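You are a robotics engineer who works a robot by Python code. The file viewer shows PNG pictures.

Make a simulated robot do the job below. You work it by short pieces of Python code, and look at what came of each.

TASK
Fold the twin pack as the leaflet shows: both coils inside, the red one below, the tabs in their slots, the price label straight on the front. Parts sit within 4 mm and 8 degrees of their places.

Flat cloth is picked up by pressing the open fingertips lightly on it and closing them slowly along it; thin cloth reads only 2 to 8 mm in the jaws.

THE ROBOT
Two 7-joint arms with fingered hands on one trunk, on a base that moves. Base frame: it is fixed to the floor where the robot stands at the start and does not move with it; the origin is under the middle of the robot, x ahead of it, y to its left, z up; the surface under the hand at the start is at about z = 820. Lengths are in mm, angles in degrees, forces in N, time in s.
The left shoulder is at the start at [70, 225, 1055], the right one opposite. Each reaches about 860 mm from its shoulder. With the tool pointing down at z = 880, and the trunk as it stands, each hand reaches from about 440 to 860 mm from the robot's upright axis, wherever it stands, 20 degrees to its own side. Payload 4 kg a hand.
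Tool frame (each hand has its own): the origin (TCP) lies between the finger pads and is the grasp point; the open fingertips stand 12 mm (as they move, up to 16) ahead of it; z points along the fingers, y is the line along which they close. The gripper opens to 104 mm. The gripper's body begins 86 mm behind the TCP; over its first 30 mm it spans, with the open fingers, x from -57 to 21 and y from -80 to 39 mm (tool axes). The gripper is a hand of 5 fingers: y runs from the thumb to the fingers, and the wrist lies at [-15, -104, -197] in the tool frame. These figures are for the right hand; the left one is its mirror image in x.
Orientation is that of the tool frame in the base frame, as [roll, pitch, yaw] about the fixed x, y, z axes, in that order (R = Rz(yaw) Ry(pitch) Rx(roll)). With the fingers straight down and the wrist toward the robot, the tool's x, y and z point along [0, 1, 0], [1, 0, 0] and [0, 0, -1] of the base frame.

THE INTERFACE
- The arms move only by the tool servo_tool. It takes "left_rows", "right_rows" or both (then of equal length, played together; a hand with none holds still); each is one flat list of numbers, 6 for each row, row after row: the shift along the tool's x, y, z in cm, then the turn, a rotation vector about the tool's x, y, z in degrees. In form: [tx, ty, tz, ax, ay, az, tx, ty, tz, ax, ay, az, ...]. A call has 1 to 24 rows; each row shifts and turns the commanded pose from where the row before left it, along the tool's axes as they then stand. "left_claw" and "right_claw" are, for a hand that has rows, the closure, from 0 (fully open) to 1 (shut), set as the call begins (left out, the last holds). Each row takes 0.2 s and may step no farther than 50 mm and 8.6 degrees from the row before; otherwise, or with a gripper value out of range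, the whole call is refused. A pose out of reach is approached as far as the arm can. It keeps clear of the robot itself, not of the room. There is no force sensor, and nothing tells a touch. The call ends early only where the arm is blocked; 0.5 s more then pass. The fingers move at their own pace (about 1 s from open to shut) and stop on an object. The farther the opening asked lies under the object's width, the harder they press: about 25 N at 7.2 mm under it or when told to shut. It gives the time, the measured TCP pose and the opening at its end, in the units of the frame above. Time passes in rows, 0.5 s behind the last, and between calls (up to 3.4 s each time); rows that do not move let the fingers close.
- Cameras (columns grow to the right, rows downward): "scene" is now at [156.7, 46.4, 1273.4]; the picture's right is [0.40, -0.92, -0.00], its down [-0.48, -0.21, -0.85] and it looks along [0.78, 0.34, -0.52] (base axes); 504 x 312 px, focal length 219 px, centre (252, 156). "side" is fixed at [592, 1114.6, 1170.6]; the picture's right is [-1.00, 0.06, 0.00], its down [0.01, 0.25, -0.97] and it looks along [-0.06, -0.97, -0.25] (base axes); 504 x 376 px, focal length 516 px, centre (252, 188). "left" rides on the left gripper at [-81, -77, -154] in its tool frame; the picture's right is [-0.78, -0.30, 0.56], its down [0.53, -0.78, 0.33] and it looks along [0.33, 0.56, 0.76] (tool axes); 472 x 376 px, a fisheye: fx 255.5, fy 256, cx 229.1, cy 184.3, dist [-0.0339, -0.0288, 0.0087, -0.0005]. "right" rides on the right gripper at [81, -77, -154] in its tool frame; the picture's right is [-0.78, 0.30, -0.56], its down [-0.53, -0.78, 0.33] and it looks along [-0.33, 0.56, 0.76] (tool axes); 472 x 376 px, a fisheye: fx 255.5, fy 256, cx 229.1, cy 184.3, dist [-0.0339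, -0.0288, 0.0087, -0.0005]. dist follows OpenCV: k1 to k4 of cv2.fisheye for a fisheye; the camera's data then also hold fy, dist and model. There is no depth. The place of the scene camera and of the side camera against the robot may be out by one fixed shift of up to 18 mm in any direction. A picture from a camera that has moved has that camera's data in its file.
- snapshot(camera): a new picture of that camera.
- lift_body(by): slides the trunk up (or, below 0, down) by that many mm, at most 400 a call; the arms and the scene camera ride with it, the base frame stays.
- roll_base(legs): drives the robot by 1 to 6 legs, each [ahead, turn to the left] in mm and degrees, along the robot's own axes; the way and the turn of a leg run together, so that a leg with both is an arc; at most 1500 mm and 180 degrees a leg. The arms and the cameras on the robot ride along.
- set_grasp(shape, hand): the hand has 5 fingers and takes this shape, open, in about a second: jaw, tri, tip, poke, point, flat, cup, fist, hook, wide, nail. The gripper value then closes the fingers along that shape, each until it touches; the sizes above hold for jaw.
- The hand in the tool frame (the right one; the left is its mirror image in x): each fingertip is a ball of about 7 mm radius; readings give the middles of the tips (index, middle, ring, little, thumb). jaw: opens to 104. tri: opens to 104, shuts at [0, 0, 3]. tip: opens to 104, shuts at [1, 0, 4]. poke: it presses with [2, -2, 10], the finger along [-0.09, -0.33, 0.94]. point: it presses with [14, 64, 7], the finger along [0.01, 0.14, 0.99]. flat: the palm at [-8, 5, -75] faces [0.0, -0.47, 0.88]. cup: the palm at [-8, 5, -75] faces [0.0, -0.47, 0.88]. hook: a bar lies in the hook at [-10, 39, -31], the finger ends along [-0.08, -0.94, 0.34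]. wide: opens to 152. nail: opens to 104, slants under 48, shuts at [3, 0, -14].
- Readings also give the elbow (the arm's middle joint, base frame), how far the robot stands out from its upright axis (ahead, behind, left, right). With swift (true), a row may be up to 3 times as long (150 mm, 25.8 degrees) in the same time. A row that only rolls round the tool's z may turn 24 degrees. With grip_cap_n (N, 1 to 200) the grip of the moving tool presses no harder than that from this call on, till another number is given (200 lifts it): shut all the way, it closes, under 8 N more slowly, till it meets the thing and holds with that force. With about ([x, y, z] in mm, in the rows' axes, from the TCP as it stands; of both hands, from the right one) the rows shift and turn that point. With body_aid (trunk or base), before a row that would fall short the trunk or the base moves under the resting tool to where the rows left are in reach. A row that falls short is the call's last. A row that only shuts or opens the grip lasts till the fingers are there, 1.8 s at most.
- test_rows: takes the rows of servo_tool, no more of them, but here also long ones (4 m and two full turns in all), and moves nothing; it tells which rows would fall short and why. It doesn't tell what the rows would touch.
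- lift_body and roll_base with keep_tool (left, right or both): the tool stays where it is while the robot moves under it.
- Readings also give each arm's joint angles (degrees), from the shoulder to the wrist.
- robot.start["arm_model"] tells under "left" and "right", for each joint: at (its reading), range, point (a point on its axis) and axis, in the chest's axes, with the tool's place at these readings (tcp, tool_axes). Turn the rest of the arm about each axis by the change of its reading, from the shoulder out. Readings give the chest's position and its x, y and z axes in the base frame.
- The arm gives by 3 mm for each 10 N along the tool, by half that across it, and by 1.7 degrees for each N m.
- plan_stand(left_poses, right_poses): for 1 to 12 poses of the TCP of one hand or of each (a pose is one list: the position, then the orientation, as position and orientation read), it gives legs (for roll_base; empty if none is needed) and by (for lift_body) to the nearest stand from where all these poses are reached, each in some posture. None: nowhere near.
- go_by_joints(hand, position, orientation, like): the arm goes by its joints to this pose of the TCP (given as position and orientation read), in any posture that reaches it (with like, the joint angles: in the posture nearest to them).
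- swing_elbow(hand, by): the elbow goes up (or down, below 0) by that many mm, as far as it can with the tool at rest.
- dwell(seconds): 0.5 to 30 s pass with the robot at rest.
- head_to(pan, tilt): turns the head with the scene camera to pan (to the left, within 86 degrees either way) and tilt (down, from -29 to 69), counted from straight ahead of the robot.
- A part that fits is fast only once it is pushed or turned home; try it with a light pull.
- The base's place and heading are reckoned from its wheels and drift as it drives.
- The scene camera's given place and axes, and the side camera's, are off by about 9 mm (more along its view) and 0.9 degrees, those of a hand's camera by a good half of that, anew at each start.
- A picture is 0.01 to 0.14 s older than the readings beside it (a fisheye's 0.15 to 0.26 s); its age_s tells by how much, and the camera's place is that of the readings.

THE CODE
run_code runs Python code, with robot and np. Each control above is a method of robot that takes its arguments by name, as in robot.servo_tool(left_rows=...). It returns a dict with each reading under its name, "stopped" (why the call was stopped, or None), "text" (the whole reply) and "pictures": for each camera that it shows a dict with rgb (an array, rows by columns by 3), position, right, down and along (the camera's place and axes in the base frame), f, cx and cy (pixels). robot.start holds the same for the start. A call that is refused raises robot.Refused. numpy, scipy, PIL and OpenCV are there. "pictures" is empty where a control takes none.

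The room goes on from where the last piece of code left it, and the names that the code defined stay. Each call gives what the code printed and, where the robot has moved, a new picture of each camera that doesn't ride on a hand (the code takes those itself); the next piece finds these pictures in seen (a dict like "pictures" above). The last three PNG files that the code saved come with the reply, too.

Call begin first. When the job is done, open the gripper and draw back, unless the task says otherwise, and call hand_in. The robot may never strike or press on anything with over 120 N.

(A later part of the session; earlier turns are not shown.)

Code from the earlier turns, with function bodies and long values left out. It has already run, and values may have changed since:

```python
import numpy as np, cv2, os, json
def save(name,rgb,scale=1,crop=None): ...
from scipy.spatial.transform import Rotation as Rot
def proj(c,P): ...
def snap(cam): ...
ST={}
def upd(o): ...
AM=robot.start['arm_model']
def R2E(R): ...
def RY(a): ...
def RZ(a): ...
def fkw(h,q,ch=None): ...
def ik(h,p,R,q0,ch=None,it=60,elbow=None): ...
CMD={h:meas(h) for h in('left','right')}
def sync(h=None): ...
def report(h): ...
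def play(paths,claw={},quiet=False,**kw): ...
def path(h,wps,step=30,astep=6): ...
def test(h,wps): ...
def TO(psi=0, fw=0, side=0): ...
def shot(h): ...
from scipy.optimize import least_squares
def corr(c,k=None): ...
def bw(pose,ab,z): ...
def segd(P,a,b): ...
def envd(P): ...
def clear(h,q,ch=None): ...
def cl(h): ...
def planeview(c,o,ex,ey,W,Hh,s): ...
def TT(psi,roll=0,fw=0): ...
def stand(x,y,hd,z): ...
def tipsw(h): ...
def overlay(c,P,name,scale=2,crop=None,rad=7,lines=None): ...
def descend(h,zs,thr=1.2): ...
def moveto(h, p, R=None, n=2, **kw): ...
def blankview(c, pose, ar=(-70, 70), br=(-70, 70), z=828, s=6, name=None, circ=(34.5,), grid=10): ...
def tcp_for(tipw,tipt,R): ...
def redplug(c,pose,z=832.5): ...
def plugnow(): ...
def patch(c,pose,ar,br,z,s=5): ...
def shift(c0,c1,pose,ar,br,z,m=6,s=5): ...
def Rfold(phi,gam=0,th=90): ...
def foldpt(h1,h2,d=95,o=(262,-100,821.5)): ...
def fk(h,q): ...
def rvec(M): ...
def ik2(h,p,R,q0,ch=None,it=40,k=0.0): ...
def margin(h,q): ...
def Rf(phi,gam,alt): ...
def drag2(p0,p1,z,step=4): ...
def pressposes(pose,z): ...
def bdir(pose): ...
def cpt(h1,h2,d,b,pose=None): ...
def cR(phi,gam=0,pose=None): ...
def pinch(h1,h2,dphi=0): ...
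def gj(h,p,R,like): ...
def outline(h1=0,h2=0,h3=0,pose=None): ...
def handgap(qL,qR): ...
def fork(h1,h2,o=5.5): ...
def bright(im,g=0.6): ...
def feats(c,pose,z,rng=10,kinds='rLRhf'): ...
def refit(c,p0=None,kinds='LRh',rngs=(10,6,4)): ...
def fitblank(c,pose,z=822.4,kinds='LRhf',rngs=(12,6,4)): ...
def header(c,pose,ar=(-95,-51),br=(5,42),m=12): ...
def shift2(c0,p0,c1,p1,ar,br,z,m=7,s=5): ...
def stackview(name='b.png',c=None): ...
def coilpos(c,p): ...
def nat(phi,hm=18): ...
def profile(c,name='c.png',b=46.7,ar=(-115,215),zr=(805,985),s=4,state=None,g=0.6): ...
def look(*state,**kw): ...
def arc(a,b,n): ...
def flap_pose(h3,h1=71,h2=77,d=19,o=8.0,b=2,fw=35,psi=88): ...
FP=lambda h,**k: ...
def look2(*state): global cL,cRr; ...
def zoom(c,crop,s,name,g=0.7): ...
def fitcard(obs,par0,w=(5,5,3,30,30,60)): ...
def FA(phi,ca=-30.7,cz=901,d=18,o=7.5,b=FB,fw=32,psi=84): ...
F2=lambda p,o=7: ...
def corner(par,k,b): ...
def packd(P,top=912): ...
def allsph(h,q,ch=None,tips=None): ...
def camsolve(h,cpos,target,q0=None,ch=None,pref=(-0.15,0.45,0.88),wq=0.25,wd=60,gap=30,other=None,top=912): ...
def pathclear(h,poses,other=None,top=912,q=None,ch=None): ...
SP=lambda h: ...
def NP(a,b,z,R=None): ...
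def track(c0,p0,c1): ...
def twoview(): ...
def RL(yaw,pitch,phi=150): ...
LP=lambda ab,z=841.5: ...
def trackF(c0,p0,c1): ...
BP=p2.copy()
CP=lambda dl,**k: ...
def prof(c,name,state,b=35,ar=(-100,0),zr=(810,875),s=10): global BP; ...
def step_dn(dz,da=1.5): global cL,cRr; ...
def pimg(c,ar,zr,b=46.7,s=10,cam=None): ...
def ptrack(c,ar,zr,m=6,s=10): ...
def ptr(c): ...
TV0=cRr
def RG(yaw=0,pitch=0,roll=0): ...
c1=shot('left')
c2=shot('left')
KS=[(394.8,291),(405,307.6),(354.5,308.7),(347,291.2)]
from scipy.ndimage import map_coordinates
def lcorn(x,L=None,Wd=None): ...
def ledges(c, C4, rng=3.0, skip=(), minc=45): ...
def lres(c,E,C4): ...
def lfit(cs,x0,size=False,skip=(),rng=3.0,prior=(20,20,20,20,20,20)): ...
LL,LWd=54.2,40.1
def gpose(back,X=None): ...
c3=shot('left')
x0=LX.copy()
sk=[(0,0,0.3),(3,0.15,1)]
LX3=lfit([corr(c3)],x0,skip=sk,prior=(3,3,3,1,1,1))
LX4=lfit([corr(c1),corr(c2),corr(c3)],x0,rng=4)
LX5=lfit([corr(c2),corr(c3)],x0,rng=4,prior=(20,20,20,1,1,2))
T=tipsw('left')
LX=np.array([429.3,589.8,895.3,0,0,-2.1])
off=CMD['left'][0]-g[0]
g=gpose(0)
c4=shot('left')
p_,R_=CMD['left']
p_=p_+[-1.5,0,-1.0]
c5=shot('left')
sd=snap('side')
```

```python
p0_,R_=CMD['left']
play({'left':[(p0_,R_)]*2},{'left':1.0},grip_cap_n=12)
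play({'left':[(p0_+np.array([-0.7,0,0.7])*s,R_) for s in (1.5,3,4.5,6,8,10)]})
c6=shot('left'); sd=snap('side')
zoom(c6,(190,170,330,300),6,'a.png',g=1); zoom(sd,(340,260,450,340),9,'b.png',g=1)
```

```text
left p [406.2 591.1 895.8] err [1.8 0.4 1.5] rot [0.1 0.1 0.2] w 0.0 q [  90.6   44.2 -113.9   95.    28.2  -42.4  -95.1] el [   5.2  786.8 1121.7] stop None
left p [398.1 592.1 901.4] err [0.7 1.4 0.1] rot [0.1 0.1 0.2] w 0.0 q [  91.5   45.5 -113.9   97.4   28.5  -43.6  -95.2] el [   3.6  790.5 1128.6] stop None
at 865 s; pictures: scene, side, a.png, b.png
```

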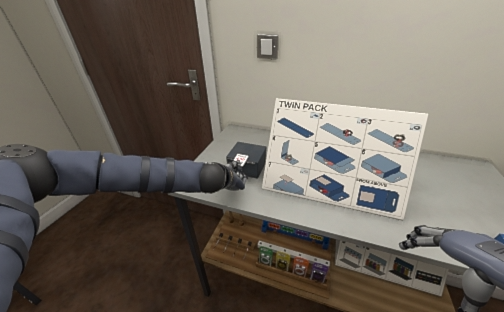

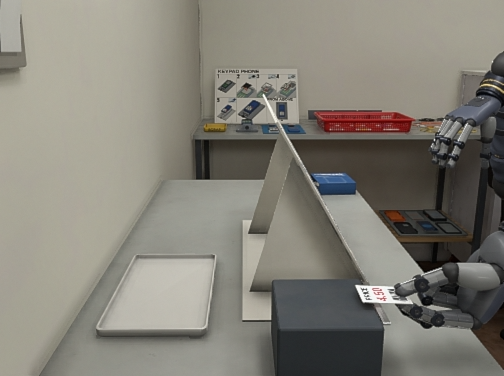

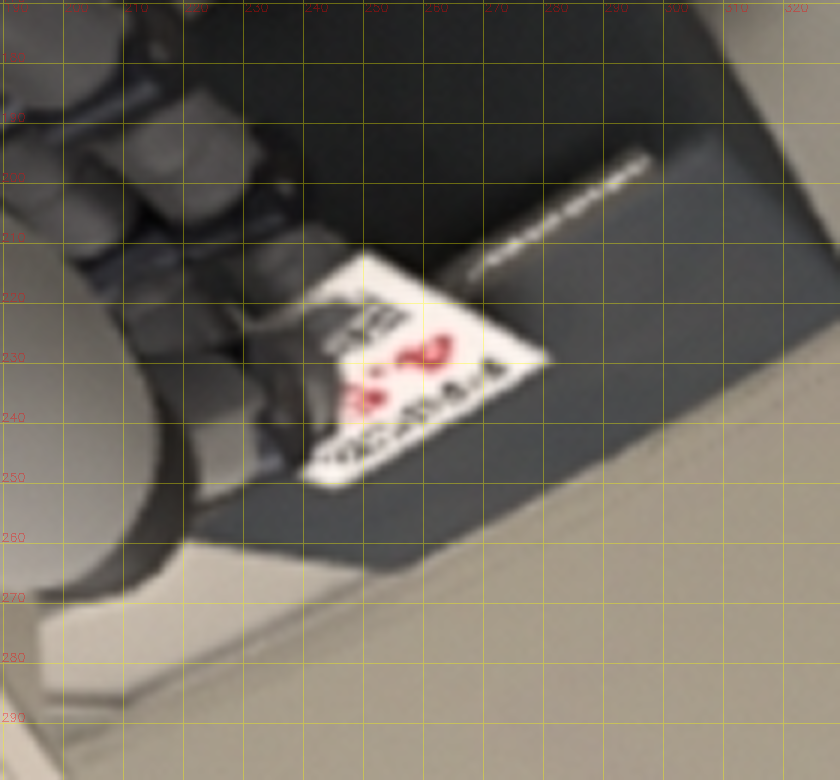

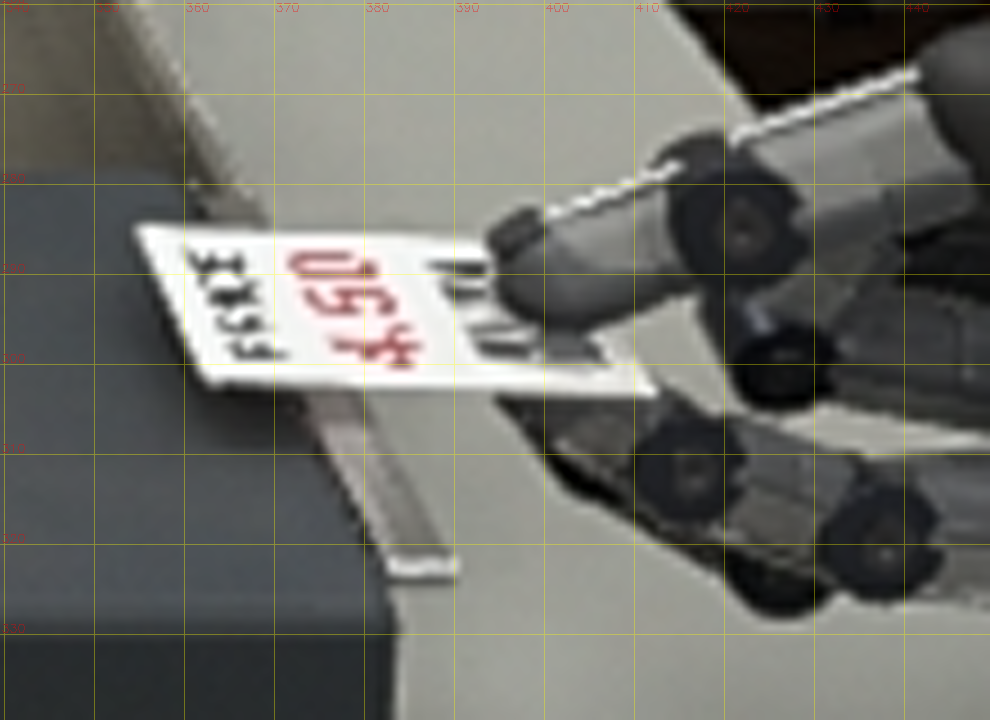

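```python
p_,R_=CMD['left']
psL=path('left',[(p_+[-50,0,40],None),([250,440,970],RG(-40,15))],step=15,astep=4); qL,m=pathclear('left',psL[3:],other=SP('right'))
play({'left':psL}); c7=shot('left'); zoom(c7,(190,170,330,300),6,'a.png',g=1)
print(ST['stands out'])
o=upd(robot.roll_base(legs=[[0,88],[-555,0],[0,-88]])); print(o['stopped'],ST['robot x, y, heading']); sync(); report('left'); report('right')
upd(robot.head_to(pan=5,tilt=38))
c8=shot('left'); zoom(c8,(190,170,330,300),6,'b.png',g=1); save('c.png',c8['rgb'],2)
```

```text
left q [ 114.   47. -120.  121.   72.  -40. -138.] ikerr 0.0 {'pack': 522, 'other': 249, 'leaf': 85, 'wall': 424, 'table': 39, 'disp': 33}
left p [252.1 440.4 969.8] err [ 2.1  0.4 -0.2] rot [ 0.  -0.1 -0.1] w 0.0 q [ 114.4   46.6 -121.   120.9   72.2  -38.9 -137.8] el [ -22.5  795.6 1221.5] stop None
[570.0, 270.0, 529.0, 456.0]
None [-299.2, -210.0, 2.7]
left p [248.  -97.  970.2] err [0. 0. 0.] rot [0. 0. 0.] w 0.0 q [ 114.7   46.8 -120.8  120.9   73.   -39.2 -138.5] el [ -26.3  253.1 1215.1] stop None
right p [ 121.9 -399.5  953. ] err [0. 0. 0.] rot [0. 0. 0.] w 100.9 q [  21.2   28.7    2.   143.7   49.2 -109.7   12.1] el [ -86.2 -586.6  864.9] stop None
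at 882 s; pictures: scene, side, a.png, b.png, c.png
```

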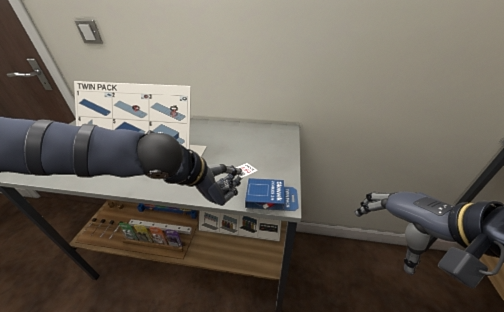

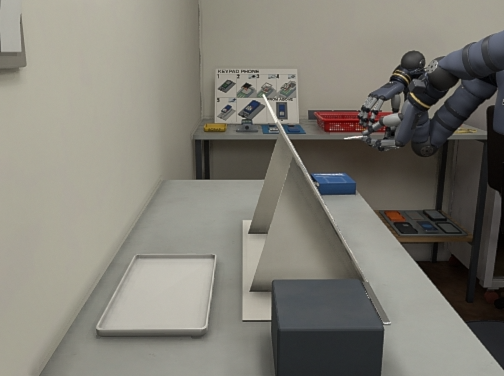

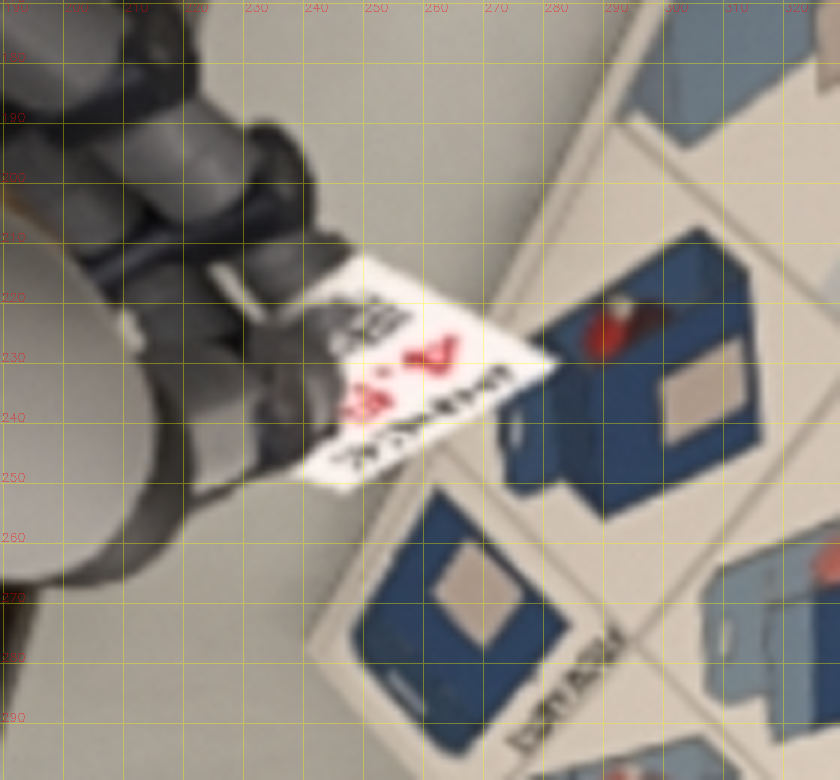

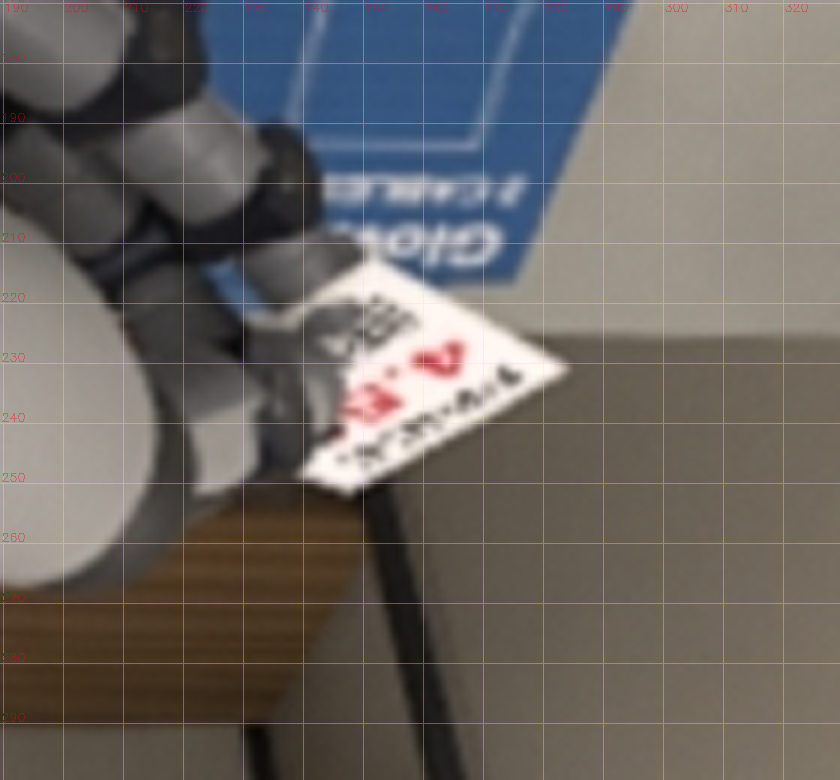

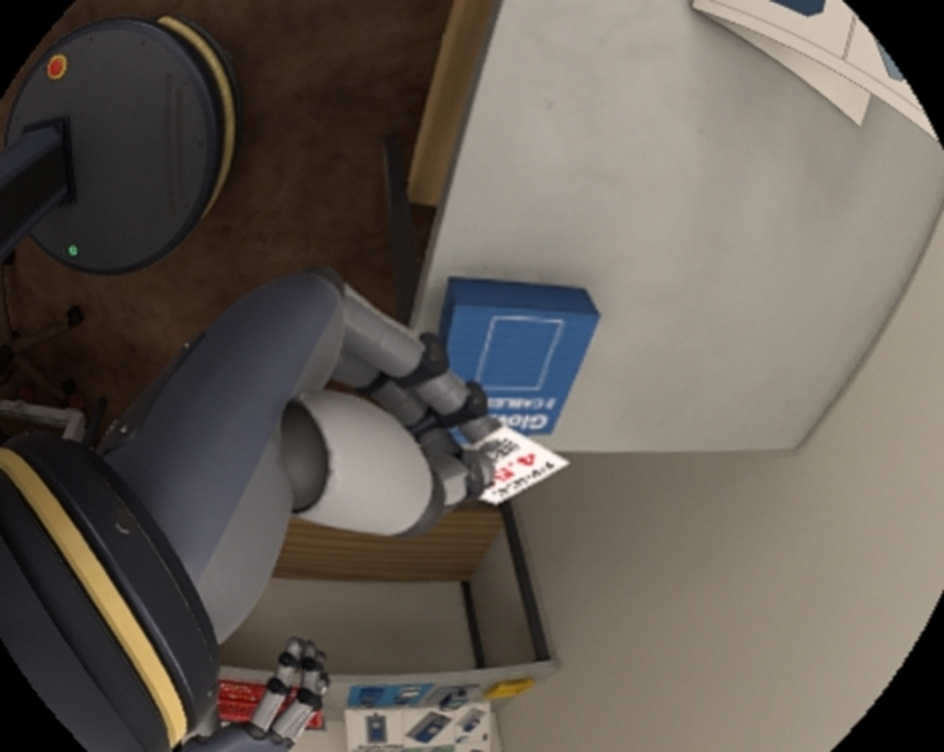

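```python
o=upd(robot.roll_base(legs=[[40,0]],keep_tool='left')); sync()
psR=path('right',[([250,-420,960],TO(45,5)),([310,-345,925],TO(84,5))],step=25); q,m=pathclear('right',psR,other=SP('left'),top=853)
test('right',[([250,-420,960],TO(45,5)),([310,-345,925],TO(84,5))])
```

```text
right q [  48.   22.  -15.   86.   72. -103.  -48.] ikerr 0.0 {'pack': 87, 'other': 175, 'leaf': 377, 'wall': 400, 'table': 96, 'disp': 811}
every row is in reach
right fingertips at the last pose, as now bent (base frame): [[311.0, -285.0, 927.0], [327.0, -287.0, 925.0], [343.0, -288.0, 929.0], [359.0, -295.0, 948.0], [304.0, -404.0, 917.0]]
at 884 s; pictures: scene, side
```

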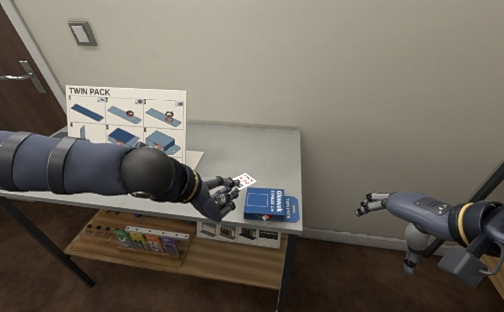

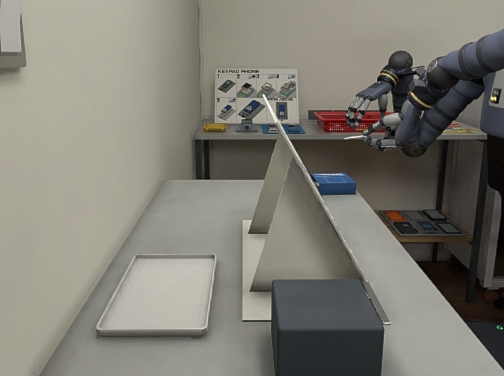

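```python
play({'right':psR}); o=upd(robot.swing_elbow(hand='right',by=110)); report('right')
OL,OW,ZC=57.6,44.2,850.7
def ocorn(o,z=None):
    # o: centre x,y and yaw of the direction toward the header
    R=RZ(o[2]); return np.array([o[0],o[1],ZC if z is None else z])+np.array([[-OL/2,-OW/2,0],[-OL/2,OW/2,0],[OL/2,OW/2,0],[OL/2,-OW/2,0]])@R.T
def oridge(c,C4,rng):
    rgb=np.asarray(c['rgb']).astype(float); g=rgb[...,0]; out=[]
    for i in range(4):
        for t in np.linspace(0.08,0.92,15):
            X=C4[i]+(C4[(i+1)%4]-C4[i])*t; u=proj(c,X); d=proj(c,X+0.01*(C4[(i+1)%4]-C4[i]))-u; n=np.array([-d[1],d[0]]); n/=np.linalg.norm(n)
            s=np.arange(-rng-2.5,rng+2.51,0.125); P=u+s[:,None]*n; v=map_coordinates(g,[P[:,1],P[:,0]],order=3,mode='nearest'); bl=map_coordinates(rgb[...,2]-g,[P[:,1],P[:,0]],order=1,mode='nearest')
            rid=v[20:-20]-np.maximum(v[:-40],v[40:]); j=np.argmax(rid)+20
            if rid.max()<14 or min(bl[j-20],bl[j+20])<30: continue
            w=np.clip(v-(v[j]+max(v[j-20],v[j+20]))/2,0,None); w[abs(s-s[j])>1.8]=0; out.append((i,u+n*(w@s)/w.sum()))
    return out
def ofit(cs,o0,rngs=(6,3,2),freez=False):
    x=np.array(list(o0[:3])+[ZC],float); x0=x.copy()
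    for rng in rngs:
        Es=[oridge(c,ocorn(x,x[3]),rng) for c in cs]
        so=least_squares(lambda y: np.r_[np.concatenate([lres(c,E,ocorn(y,y[3])) for c,E in zip(cs,Es)]),(y-x0)/[30,30,20,20 if freez else 0.01]],x,loss='soft_l1',f_scale=0.3); x=so.x
    print('outline',x.round(1),'rms',np.sqrt(np.mean(so.fun[:-4]**2)).round(2),[[sum(e[0]==i for e in E) for i in range(4)] for E in Es]); return x
o_old=ofit([corr(TV0)],list(bw(BP,[16.8,-0.7],0)[:2])+[BP[2]-180])
cL=shot('left'); cRr=shot('right')
overlay(cL,np.zeros((1,3)),'a.png',3,crop=(170,90,340,270),lines=[np.r_[ocorn(o_old),ocorn(o_old)[:1]]]); overlay(cRr,np.zeros((1,3)),'b.png',3,crop=(60,40,340,270),lines=[np.r_[ocorn(o_old),ocorn(o_old)[:1]]])
```

```text
right p [ 311.5 -343.5  925.7] err [1.5 1.5 0.7] rot [-0.1  0.3  0. ] w 100.9 q [ 49.1  25.3 -19.9  86.5  76.1 -99.9 -46.4] el [  66.1 -555.3  946.2] stop None
right p [ 310.5 -344.6  924.6] err [ 0.5  0.4 -0.4] rot [-0.3  0.1 -0.1] w 100.9 q [ 70.3  45.4 -62.5  86.8 104.8 -72.2 -46.3] el [  62.2 -641.4 1049.9] stop None
outline [ 318.8 -142.8  -87.4  850.7] rms 0.16 [[15, 15, 15, 15]]
at 889 s; pictures: scene, side, a.png, b.png
```

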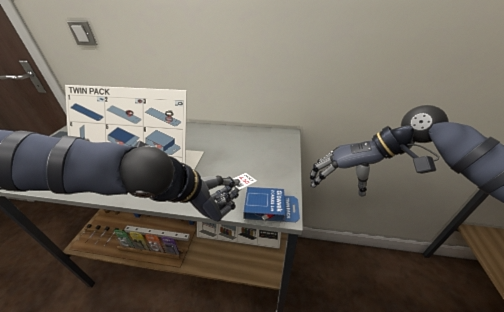

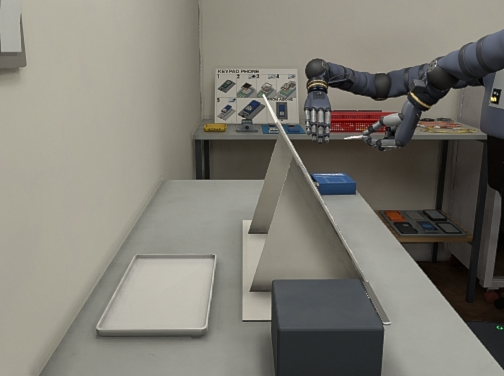

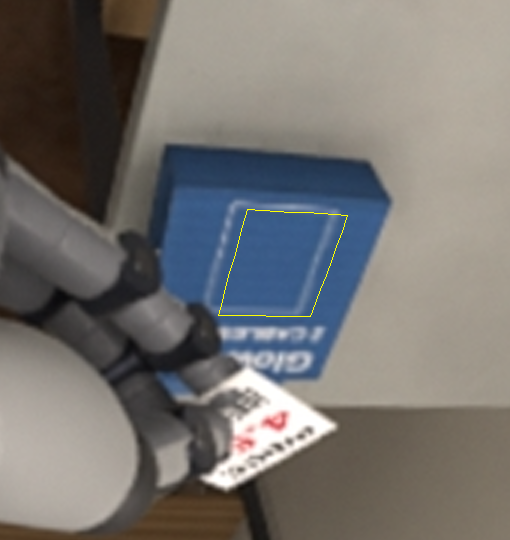

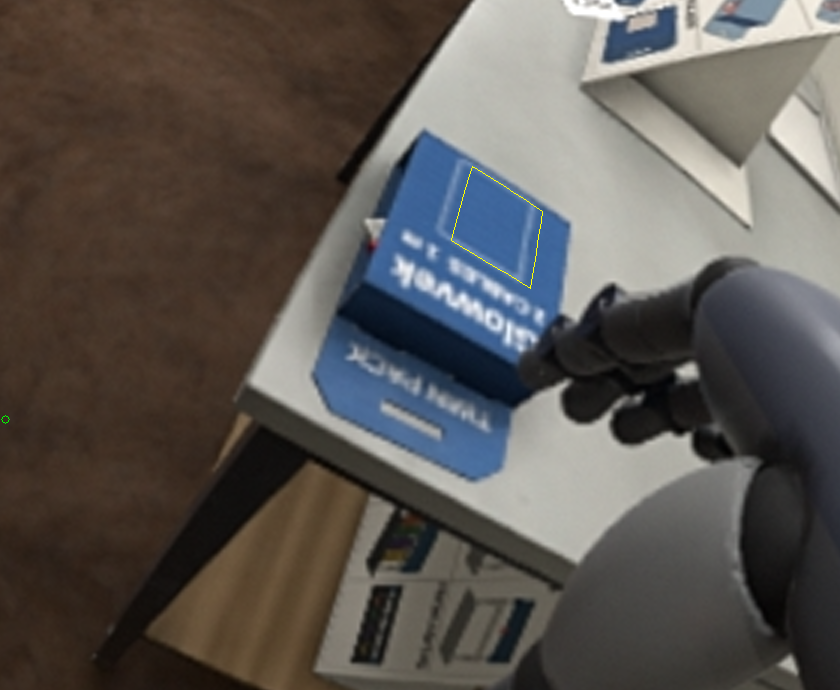

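```python
oL=ofit([corr(cL)],o_old+[-6,2,0,0],rngs=(5,3,2)); oR=ofit([corr(cRr)],o_old+[-6,0,0,0],rngs=(5,3,2))
RLt0=np.array([[0,0,1],[-1,0,0],[0,-1,0.]]).T  # label axes in tool
def lab_world(tool,LT): 
    p,R=tool; return np.r_[p+R@LT[0],np.degrees(Rot.from_matrix(R@LT[1]).as_rotvec())]
def lab_tool(tool,x):
    p,R=tool; return R.T@(x[:3]-p),R.T@Rot.from_rotvec(np.radians(x[3:6])).as_matrix()
def show_LT(LT): print('in tool',LT[0].round(1),np.degrees(Rot.from_matrix(RLt0.T@LT[1]).as_rotvec()).round(1))
LT=(np.array([0,-1,23.5]),RLt0@RY(-2))
skL=[(0,0,0.55),(3,0.3,1)]
x=lfit([corr(cL)],lab_world(cL['tool'],LT),skip=skL,rng=4,prior=(2,2,2,4,4,4)); LT=lab_tool(cL['tool'],x); show_LT(LT)
x=lfit([corr(c6)],lab_world(c6['tool'],LT),skip=skL,rng=3,prior=(2,2,2,4,4,4)); show_LT(lab_tool(c6['tool'],x))
C4=lcorn(lab_world(cL['tool'],LT))
overlay(cL,tipsw('left')[[0,1,4]],'a.png',7,crop=(200,190,310,275),lines=[np.r_[C4,C4[:1]]])
def place(o,tilt,h,LT_=None,back=0):
    # label's far edge h above the cover, at its place in the outline
    LT_=LT if LT_ is None else LT_
    Rl=RZ(o[2])@RY(tilt); far=np.array([o[0],o[1],ZC+h])+RZ(o[2])@[LL/2-back,0,0]; ctr=far-Rl@[LL/2,0,0]
    R=Rl@LT_[1].T; return ctr-R@LT_[0],R
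for tl in (22,27):
    g=place(oL,tl,0); print(g[0]); ps=path('left',[place(oL,tl,60),g]); qL,m=pathclear('left',ps,other=SP('right'),top=851)
```

```text
outline [ 312.  -140.6  -88.   850.7] rms 0.27 [[15, 15, 14, 15]]
outline [ 312.  -142.1  -87.8  850.7] rms 0.11 [[0, 15, 15, 15]]
label [ 265.2 -110.8  965.5    1.9   10.   -40.7   54.2   40.1] rms 0.13 [[5, 15, 15, 4]]
in tool [-0.6 -0.6 22.9] [-1.5 -5.2 -1.7]
label [418.8 591.  901.8  -1.8  -3.3  -2.1  54.2  40.1] rms 0.15 [[5, 15, 15, 3]]
in tool [ 0.4 -0.2 20.6] [-1.8 -3.4 -0. ]
[ 310.1 -122.   870.8]
left q [  69.   40.  -74.   92.   90.  -72. -172.] ikerr 179.5 {'pack': -7, 'other': 159, 'leaf': 85, 'wall': 412, 'table': 7, 'disp': 420}
[ 310.1 -123.9  874.7]
left q [  75.   38.  -80.   92.   90.  -74. -172.] ikerr 167.6 {'pack': -2, 'other': 158, 'leaf': 94, 'wall': 406, 'table': 16, 'disp': 422}
at 889 s; pictures: a.png
```

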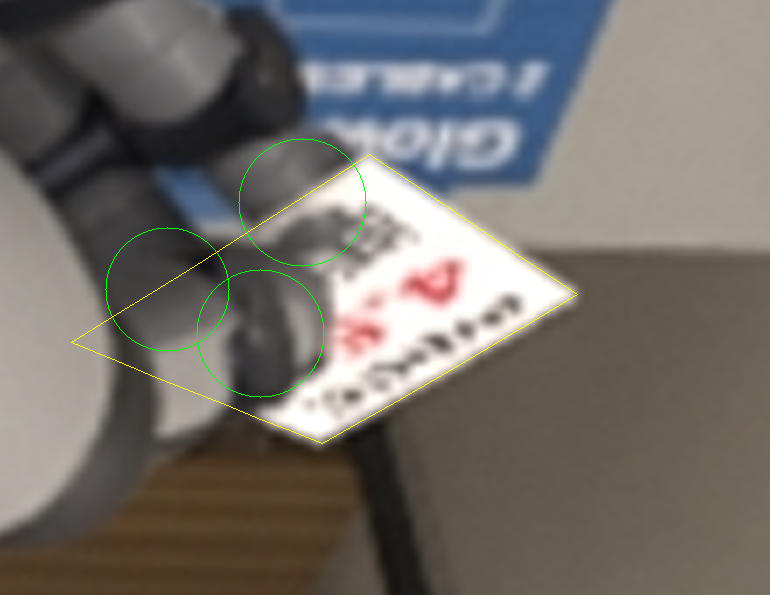

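```python
g=place(oL,26,0); gh=place(oL,26,60)
test('left',[gh,g])
rng_=np.random.default_rng(0); rg=np.array(AM['left']['range']); sols=[]
for i in range(120):
    q,e=ik('left',g[0],g[1],rng_.uniform(rg[:,0],rg[:,1]),it=120)
    if e<1: sols.append((int(fkw('left',q)[2][3][2]),int(np.minimum(q-rg[:,0],rg[:,1]-q).min()),q.round().tolist(),fkw('left',q)[2][3].round().tolist()))
for s_ in sorted(sols)[::2]: print(s_)
```

```text
left hand would fall short: row 1, 2 (row 1: joint 7 at its end (1 is at the shoulder); short by 49.0 mm and 31.0 degrees; another posture of the arm reaches the last pose; with body_aid the robot looks for a place from which the rows are in reach)
left fingertips at the last pose, as now bent (base frame): [[321.0, -123.0, 867.0], [303.0, -124.0, 867.0], [283.0, -71.0, 910.0], [271.0, -67.0, 914.0], [312.0, -128.0, 877.0]]
(894, 0, [42.0, 7.0, -17.0, 89.0, 42.0, -115.0, 122.0], [33.0, 63.0, 895.0])
(898, 1, [42.0, 9.0, -19.0, 89.0, -135.0, 113.0, -56.0], [34.0, 75.0, 899.0])
(907, 5, [44.0, 13.0, -24.0, 89.0, -129.0, 110.0, -53.0], [36.0, 96.0, 907.0])
(916, 8, [46.0, 17.0, -28.0, 89.0, 55.0, -107.0, 129.0], [39.0, 113.0, 917.0])
(935, 13, [49.0, 22.0, -36.0, 89.0, -118.0, 101.0, -47.0], [43.0, 139.0, 935.0])
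(948, 16, [51.0, 24.0, -41.0, 89.0, 66.0, -98.0, 134.0], [45.0, 153.0, 948.0])
(963, 20, [54.0, 27.0, -46.0, 89.0, -110.0, 94.0, -44.0], [48.0, 166.0, 963.0])
(978, 24, [57.0, 29.0, -51.0, 89.0, -106.0, 91.0, -43.0], [50.0, 178.0, 979.0])
(1000, 29, [62.0, 32.0, -59.0, 89.0, -101.0, 86.0, -42.0], [54.0, 190.0, 1000.0])
(1040, 37, [71.0, 36.0, -73.0, 89.0, -93.0, 77.0, -41.0], [60.0, 206.0, 1041.0])
(1062, 42, [76.0, 37.0, -80.0, 89.0, -89.0, 73.0, -41.0], [63.0, 210.0, 1062.0])
(1084, 32, [81.0, 37.0, -88.0, 89.0, 95.0, -68.0, 139.0], [66.0, 212.0, 1085.0])
(1122, 34, [90.0, 36.0, -101.0, 89.0, 103.0, -61.0, 138.0], [71.0, 210.0, 1123.0])
(1128, 34, [91.0, 36.0, -103.0, 89.0, 105.0, -60.0, 137.0], [72.0, 209.0, 1129.0])
(1129, 44, [91.0, 36.0, -103.0, 89.0, -75.0, 60.0, -43.0], [72.0, 209.0, 1129.0])
(1182, 25, [103.0, 32.0, -121.0, 89.0, 118.0, -49.0, 132.0], [78.0, 192.0, 1183.0])
(1205, 18, [108.0, 29.0, -129.0, 89.0, 126.0, -45.0, 129.0], [80.0, 179.0, 1205.0])
(1255, 0, [117.0, 20.0, -146.0, 89.0, -29.0, 36.0, -67.0], [84.0, 134.0, 1255.0])
(1257, 0, [118.0, 20.0, -147.0, 89.0, -28.0, 36.0, -68.0], [84.0, 131.0, 1257.0])
(1257, 0, [118.0, 20.0, -147.0, 89.0, -28.0, 36.0, -68.0], [84.0, 131.0, 1257.0])
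(1257, 0, [118.0, 20.0, -147.0, 89.0, -28.0, 36.0, -68.0], [84.0, 131.0, 1257.0])
at 889 s; pictures: scene, side
```

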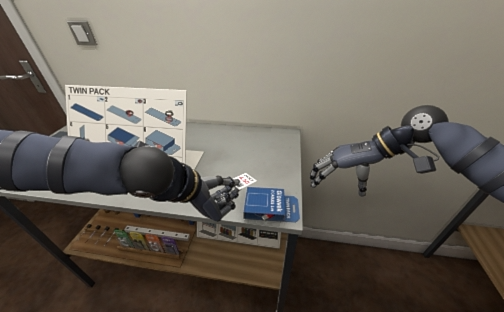

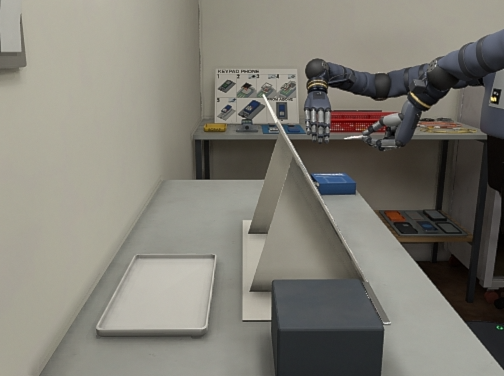

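```python
gh=place(oL,26,115)
qn=np.array(ST['left_joint angles']); qh,e=ik('left',gh[0],gh[1],[105,32,-115,92,-70,55,-45]); print(qh,e)
oth=SP('right'); Y=np.array([x[0] for x in oth]); ro=np.array([x[1] for x in oth])
for t in np.linspace(0,1,8):
    q=qn+(qh-qn)*t; S=allsph('left',q); X=np.array([x[0] for x in S]); rr=np.array([x[1] for x in S])
    print(round(t,2),fkw('left',q)[0].round(),{k:int((v-rr).min()) for k,v in envd(X).items()},int((packd(X,853)-rr).min()),int(((np.linalg.norm(X[:,None]-Y[None],axis=-1)-ro).min(1)-rr).min()))
```

```text
[ 110.2   35.1 -110.6   89.1  -59.7   64.3  -44.2] 0.00020694044632417195
0.0 [248. -98. 970.] {'leaf': 238, 'wall': 509, 'table': 110, 'disp': 504} 89 174
0.14 [ 299. -136. 1037.] {'leaf': 231, 'wall': 456, 'table': 139, 'disp': 502} 108 134
0.29 [ 313. -173. 1093.] {'leaf': 216, 'wall': 439, 'table': 185, 'disp': 501} 153 116
0.43 [ 302. -204. 1122.] {'leaf': 208, 'wall': 449, 'table': 209, 'disp': 500} 177 102
0.57 [ 283. -221. 1116.] {'leaf': 202, 'wall': 427, 'table': 205, 'disp': 499} 173 99
0.71 [ 272. -217. 1081.] {'leaf': 196, 'wall': 408, 'table': 179, 'disp': 499} 147 97
0.86 [ 281. -185. 1031.] {'leaf': 181, 'wall': 387, 'table': 147, 'disp': 499} 115 94
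1.0 [ 310. -123.  989.] {'leaf': 157, 'wall': 366, 'table': 129, 'disp': 500} 104 141
at 889 s; pictures: none, as the robot has not moved
```

```python
play({'right':path('right',[([310,-390,925],None)])})
try:
    o=upd(robot.go_by_joints(hand='left',position=[float(v) for v in gh[0]],orientation=[float(v) for v in R2E(gh[1])],like=[float(v) for v in qh])); print(o['stopped'])
except robot.Refused as e: print('refused',e)
sync('left'); report('left'); print(ST['left_fingertips'])
cL=shot('left'); C4=lcorn(lab_world(cL['tool'],LT))
overlay(cL,tipsw('left')[[0,1,4]],'a.png',7,crop=(200,190,310,275),lines=[np.r_[C4,C4[:1]]]); save('b.png',cL['rgb'],2)
```

```text
right p [ 309.7 -390.1  924.1] err [-0.3 -0.1 -0.9] rot [-0.1  0.1 -0.2] w 100.9 q [ 68.5  49.8 -59.9  85.5 107.5 -74.9 -51.7] el [  43.2 -663.7 1054.9] stop None
refused it found no way there; nothing moved
left p [247.5 -97.1 970.7] err [0. 0. 0.] rot [0. 0. 0.] w 0.0 q [ 115.5   49.9 -120.2  129.2   67.5  -42.5 -131.6] el [   0.5  269.1 1216.3] stop None
[[-9.4, 5.5, 3.8], [9.8, 5.1, 3.9], [23.7, -4.1, -64.6], [37.8, -6.2, -70.9], [0.5, -5.6, 3.4]]
at 890 s; pictures: scene, side, a.png, b.png
```

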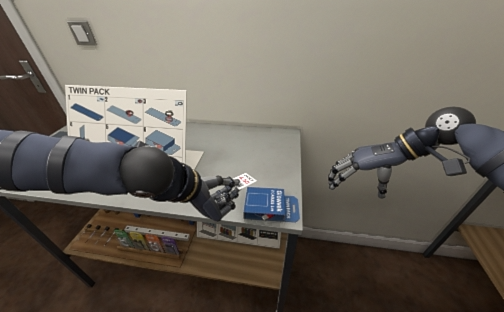

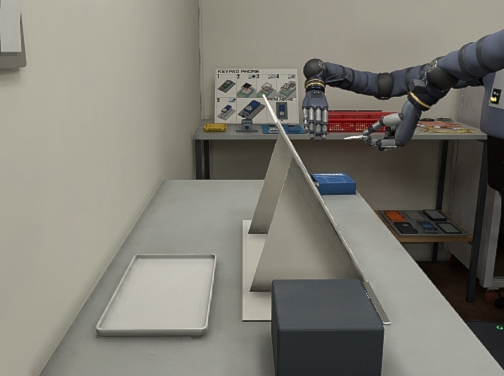

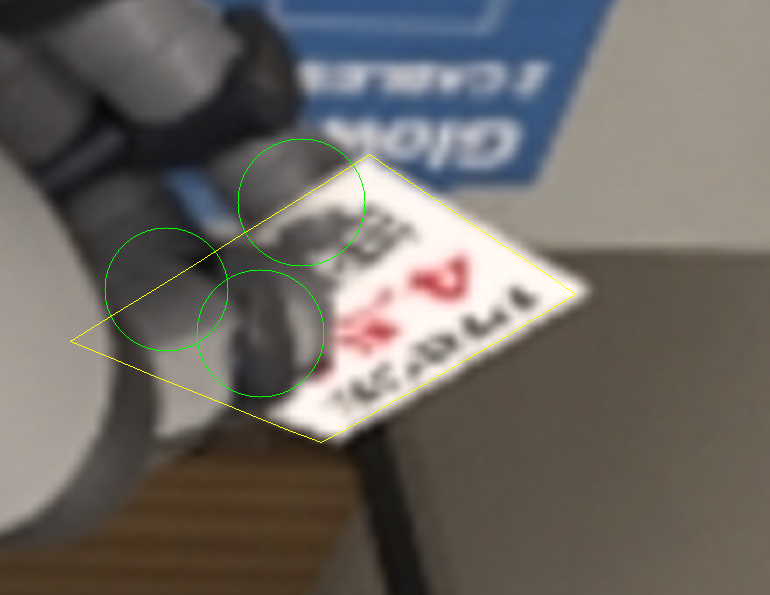

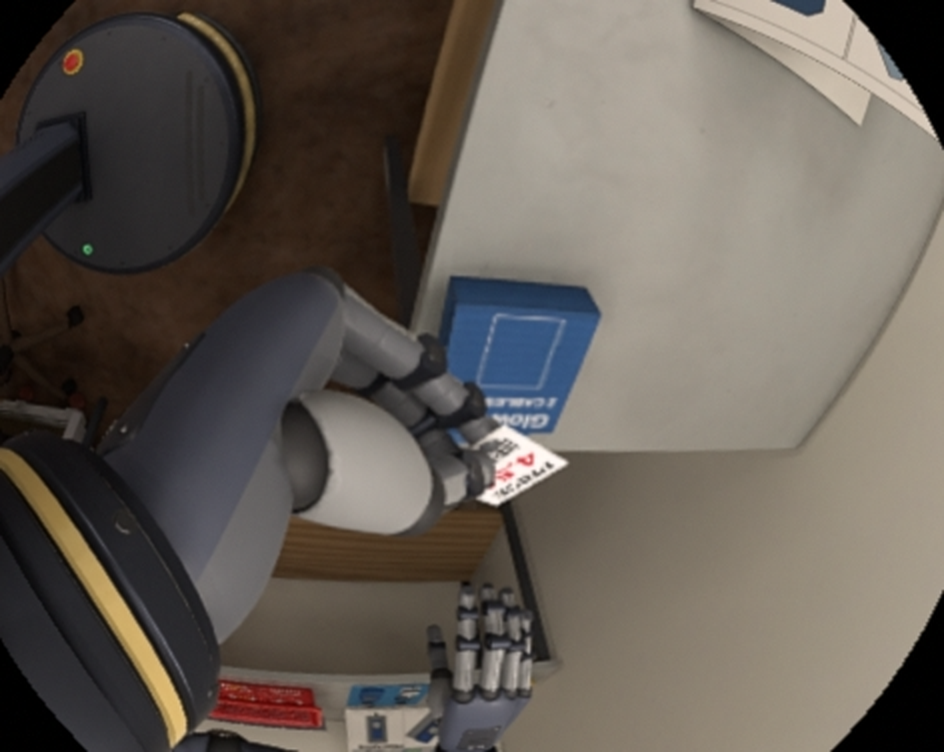

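```python
qn=np.array(ST['left_joint angles']); qm=np.array([108,42,-115,112,70,-16,-140.])
Pn,Rn,_,_=fkw('left',qn); Pm,Rm,_,_=fkw('left',qm); print(Pm)
ps=path('left',[(Pm,Rm)],step=20,astep=5); q,m=pathclear('left',ps,other=SP('right'),top=853)
if m>50:
    play({'left':ps}); q=np.array(ST['left_joint angles']); qf=q.copy(); qf[4]-=180; qf[5]*=-1; qf[6]+=180; print(qf)
    P_,R_=CMD['left']
    try:
        o=upd(robot.go_by_joints(hand='left',position=[float(v) for v in P_],orientation=[float(v) for v in R2E(R_)],like=[float(v) for v in qf])); print(o['stopped'])
    except robot.Refused as e: print('refused',e)
    sync('left'); report('left')
cL=shot('left'); C4=lcorn(lab_world(cL['tool'],LT))
overlay(cL,tipsw('left')[[0,1,4]],'a.png',7,crop=(200,190,310,275),lines=[np.r_[C4,C4[:1]]])
```

```text
[ 326.9 -178.4 1029. ]
left q [ 107.   42. -114.  112.   70.  -17. -141.] ikerr 0.0 {'pack': 82, 'other': 132, 'leaf': 184, 'wall': 426, 'table': 110, 'disp': 482}
left p [ 327.3 -178.7 1029.9] err [ 0.4 -0.3  0.9] rot [-0.2 -0.   0. ] w 0.0 q [ 107.1   42.2 -113.8  111.9   70.3  -16.5 -140.7] el [  42.   236.5 1197.1] stop None
[ 107.1   42.2 -113.8  111.9 -109.7   16.5   39.3]
None
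left p [ 325.5 -179.5 1028.7] err [0. 0. 0.] rot [0. 0. 0.] w 0.0 q [ 107.5   41.8 -114.7  111.8 -110.    16.1   39.7] el [  41.9  234.8 1199.1] stop None
at 898 s; pictures: scene, side, a.png
```

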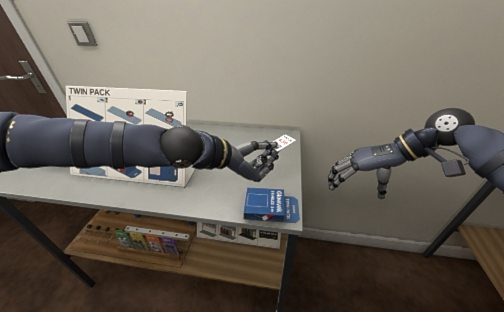

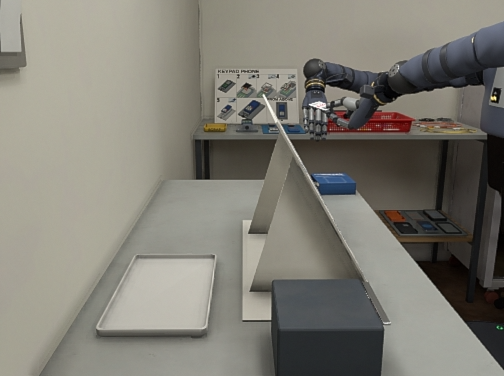

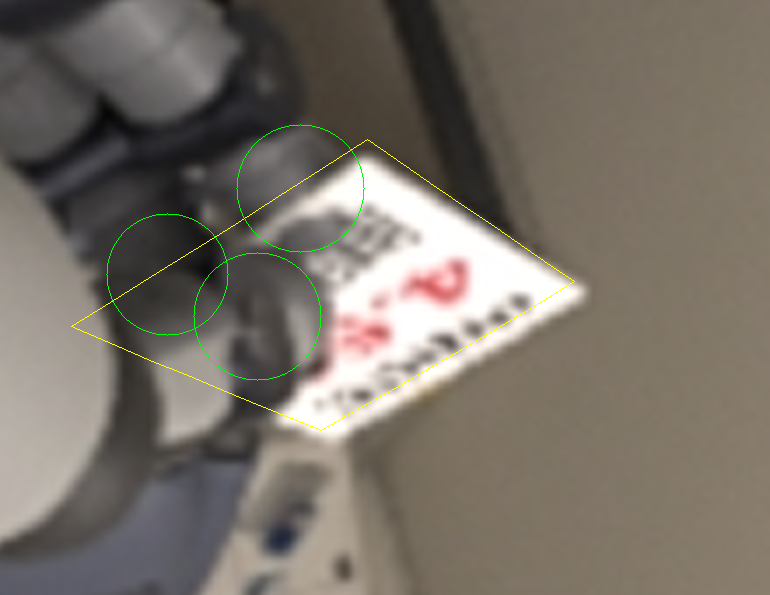

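```python
TILT=26
psL=path('left',[place(oL,TILT,115),place(oL,TILT,25)],step=18,astep=5); qL,m=pathclear('left',psL,other=SP('right'),top=851)
psR=path('right',[([310,-305,900],TO(84,5))],step=15); qR,m2=pathclear('right',psR,other=allsph('left',qL),top=851)
if m>5 and m2>20:
    play({'left':psL,'right':psR})
    cL=shot('left'); cRr=shot('right')
    C4=lcorn(lab_world(cL['tool'],LT)); O4=ocorn(oL)
    overlay(cL,np.zeros((1,3)),'a.png',6,crop=(200,160,340,280),lines=[np.r_[C4,C4[:1]],np.r_[O4,O4[:1]]])
    overlay(cRr,np.zeros((1,3)),'b.png',6,crop=(150,50,290,180),lines=[np.r_[C4,C4[:1]],np.r_[O4,O4[:1]]])
    sd=snap('side'); zoom(sd,(290,120,390,205),9,'c.png',g=1)
```

```text
left q [ 102.   34. -115.   89.  -65.   55.  -45.] ikerr 0.0 {'pack': 28, 'other': 135, 'leaf': 125, 'wall': 366, 'table': 39, 'disp': 474}
right q [ 68.  41. -64.  87. 101. -68. -44.] ikerr 0.0 {'pack': 46, 'other': 96, 'leaf': 335, 'wall': 399, 'table': 70, 'disp': 771}
left p [ 313.2 -121.9  899. ] err [3.1 1.6 0.1] rot [-0.1 -0.1  0.4] w 0.0 q [ 100.8   34.6 -112.9   89.4  -66.6   55.5  -44.2] el [  71.5  202.3 1173.6] stop None
right p [ 310.1 -303.6  898. ] err [ 0.1  1.4 -2. ] rot [-0.1  0.1 -0.2] w 100.9 q [ 68.7  41.1 -65.   86.7 101.3 -67.8 -43.8] el [  74.4 -623.5 1042.6] stop None
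at 902 s; pictures: scene, side, a.png, b.png, c.png
```

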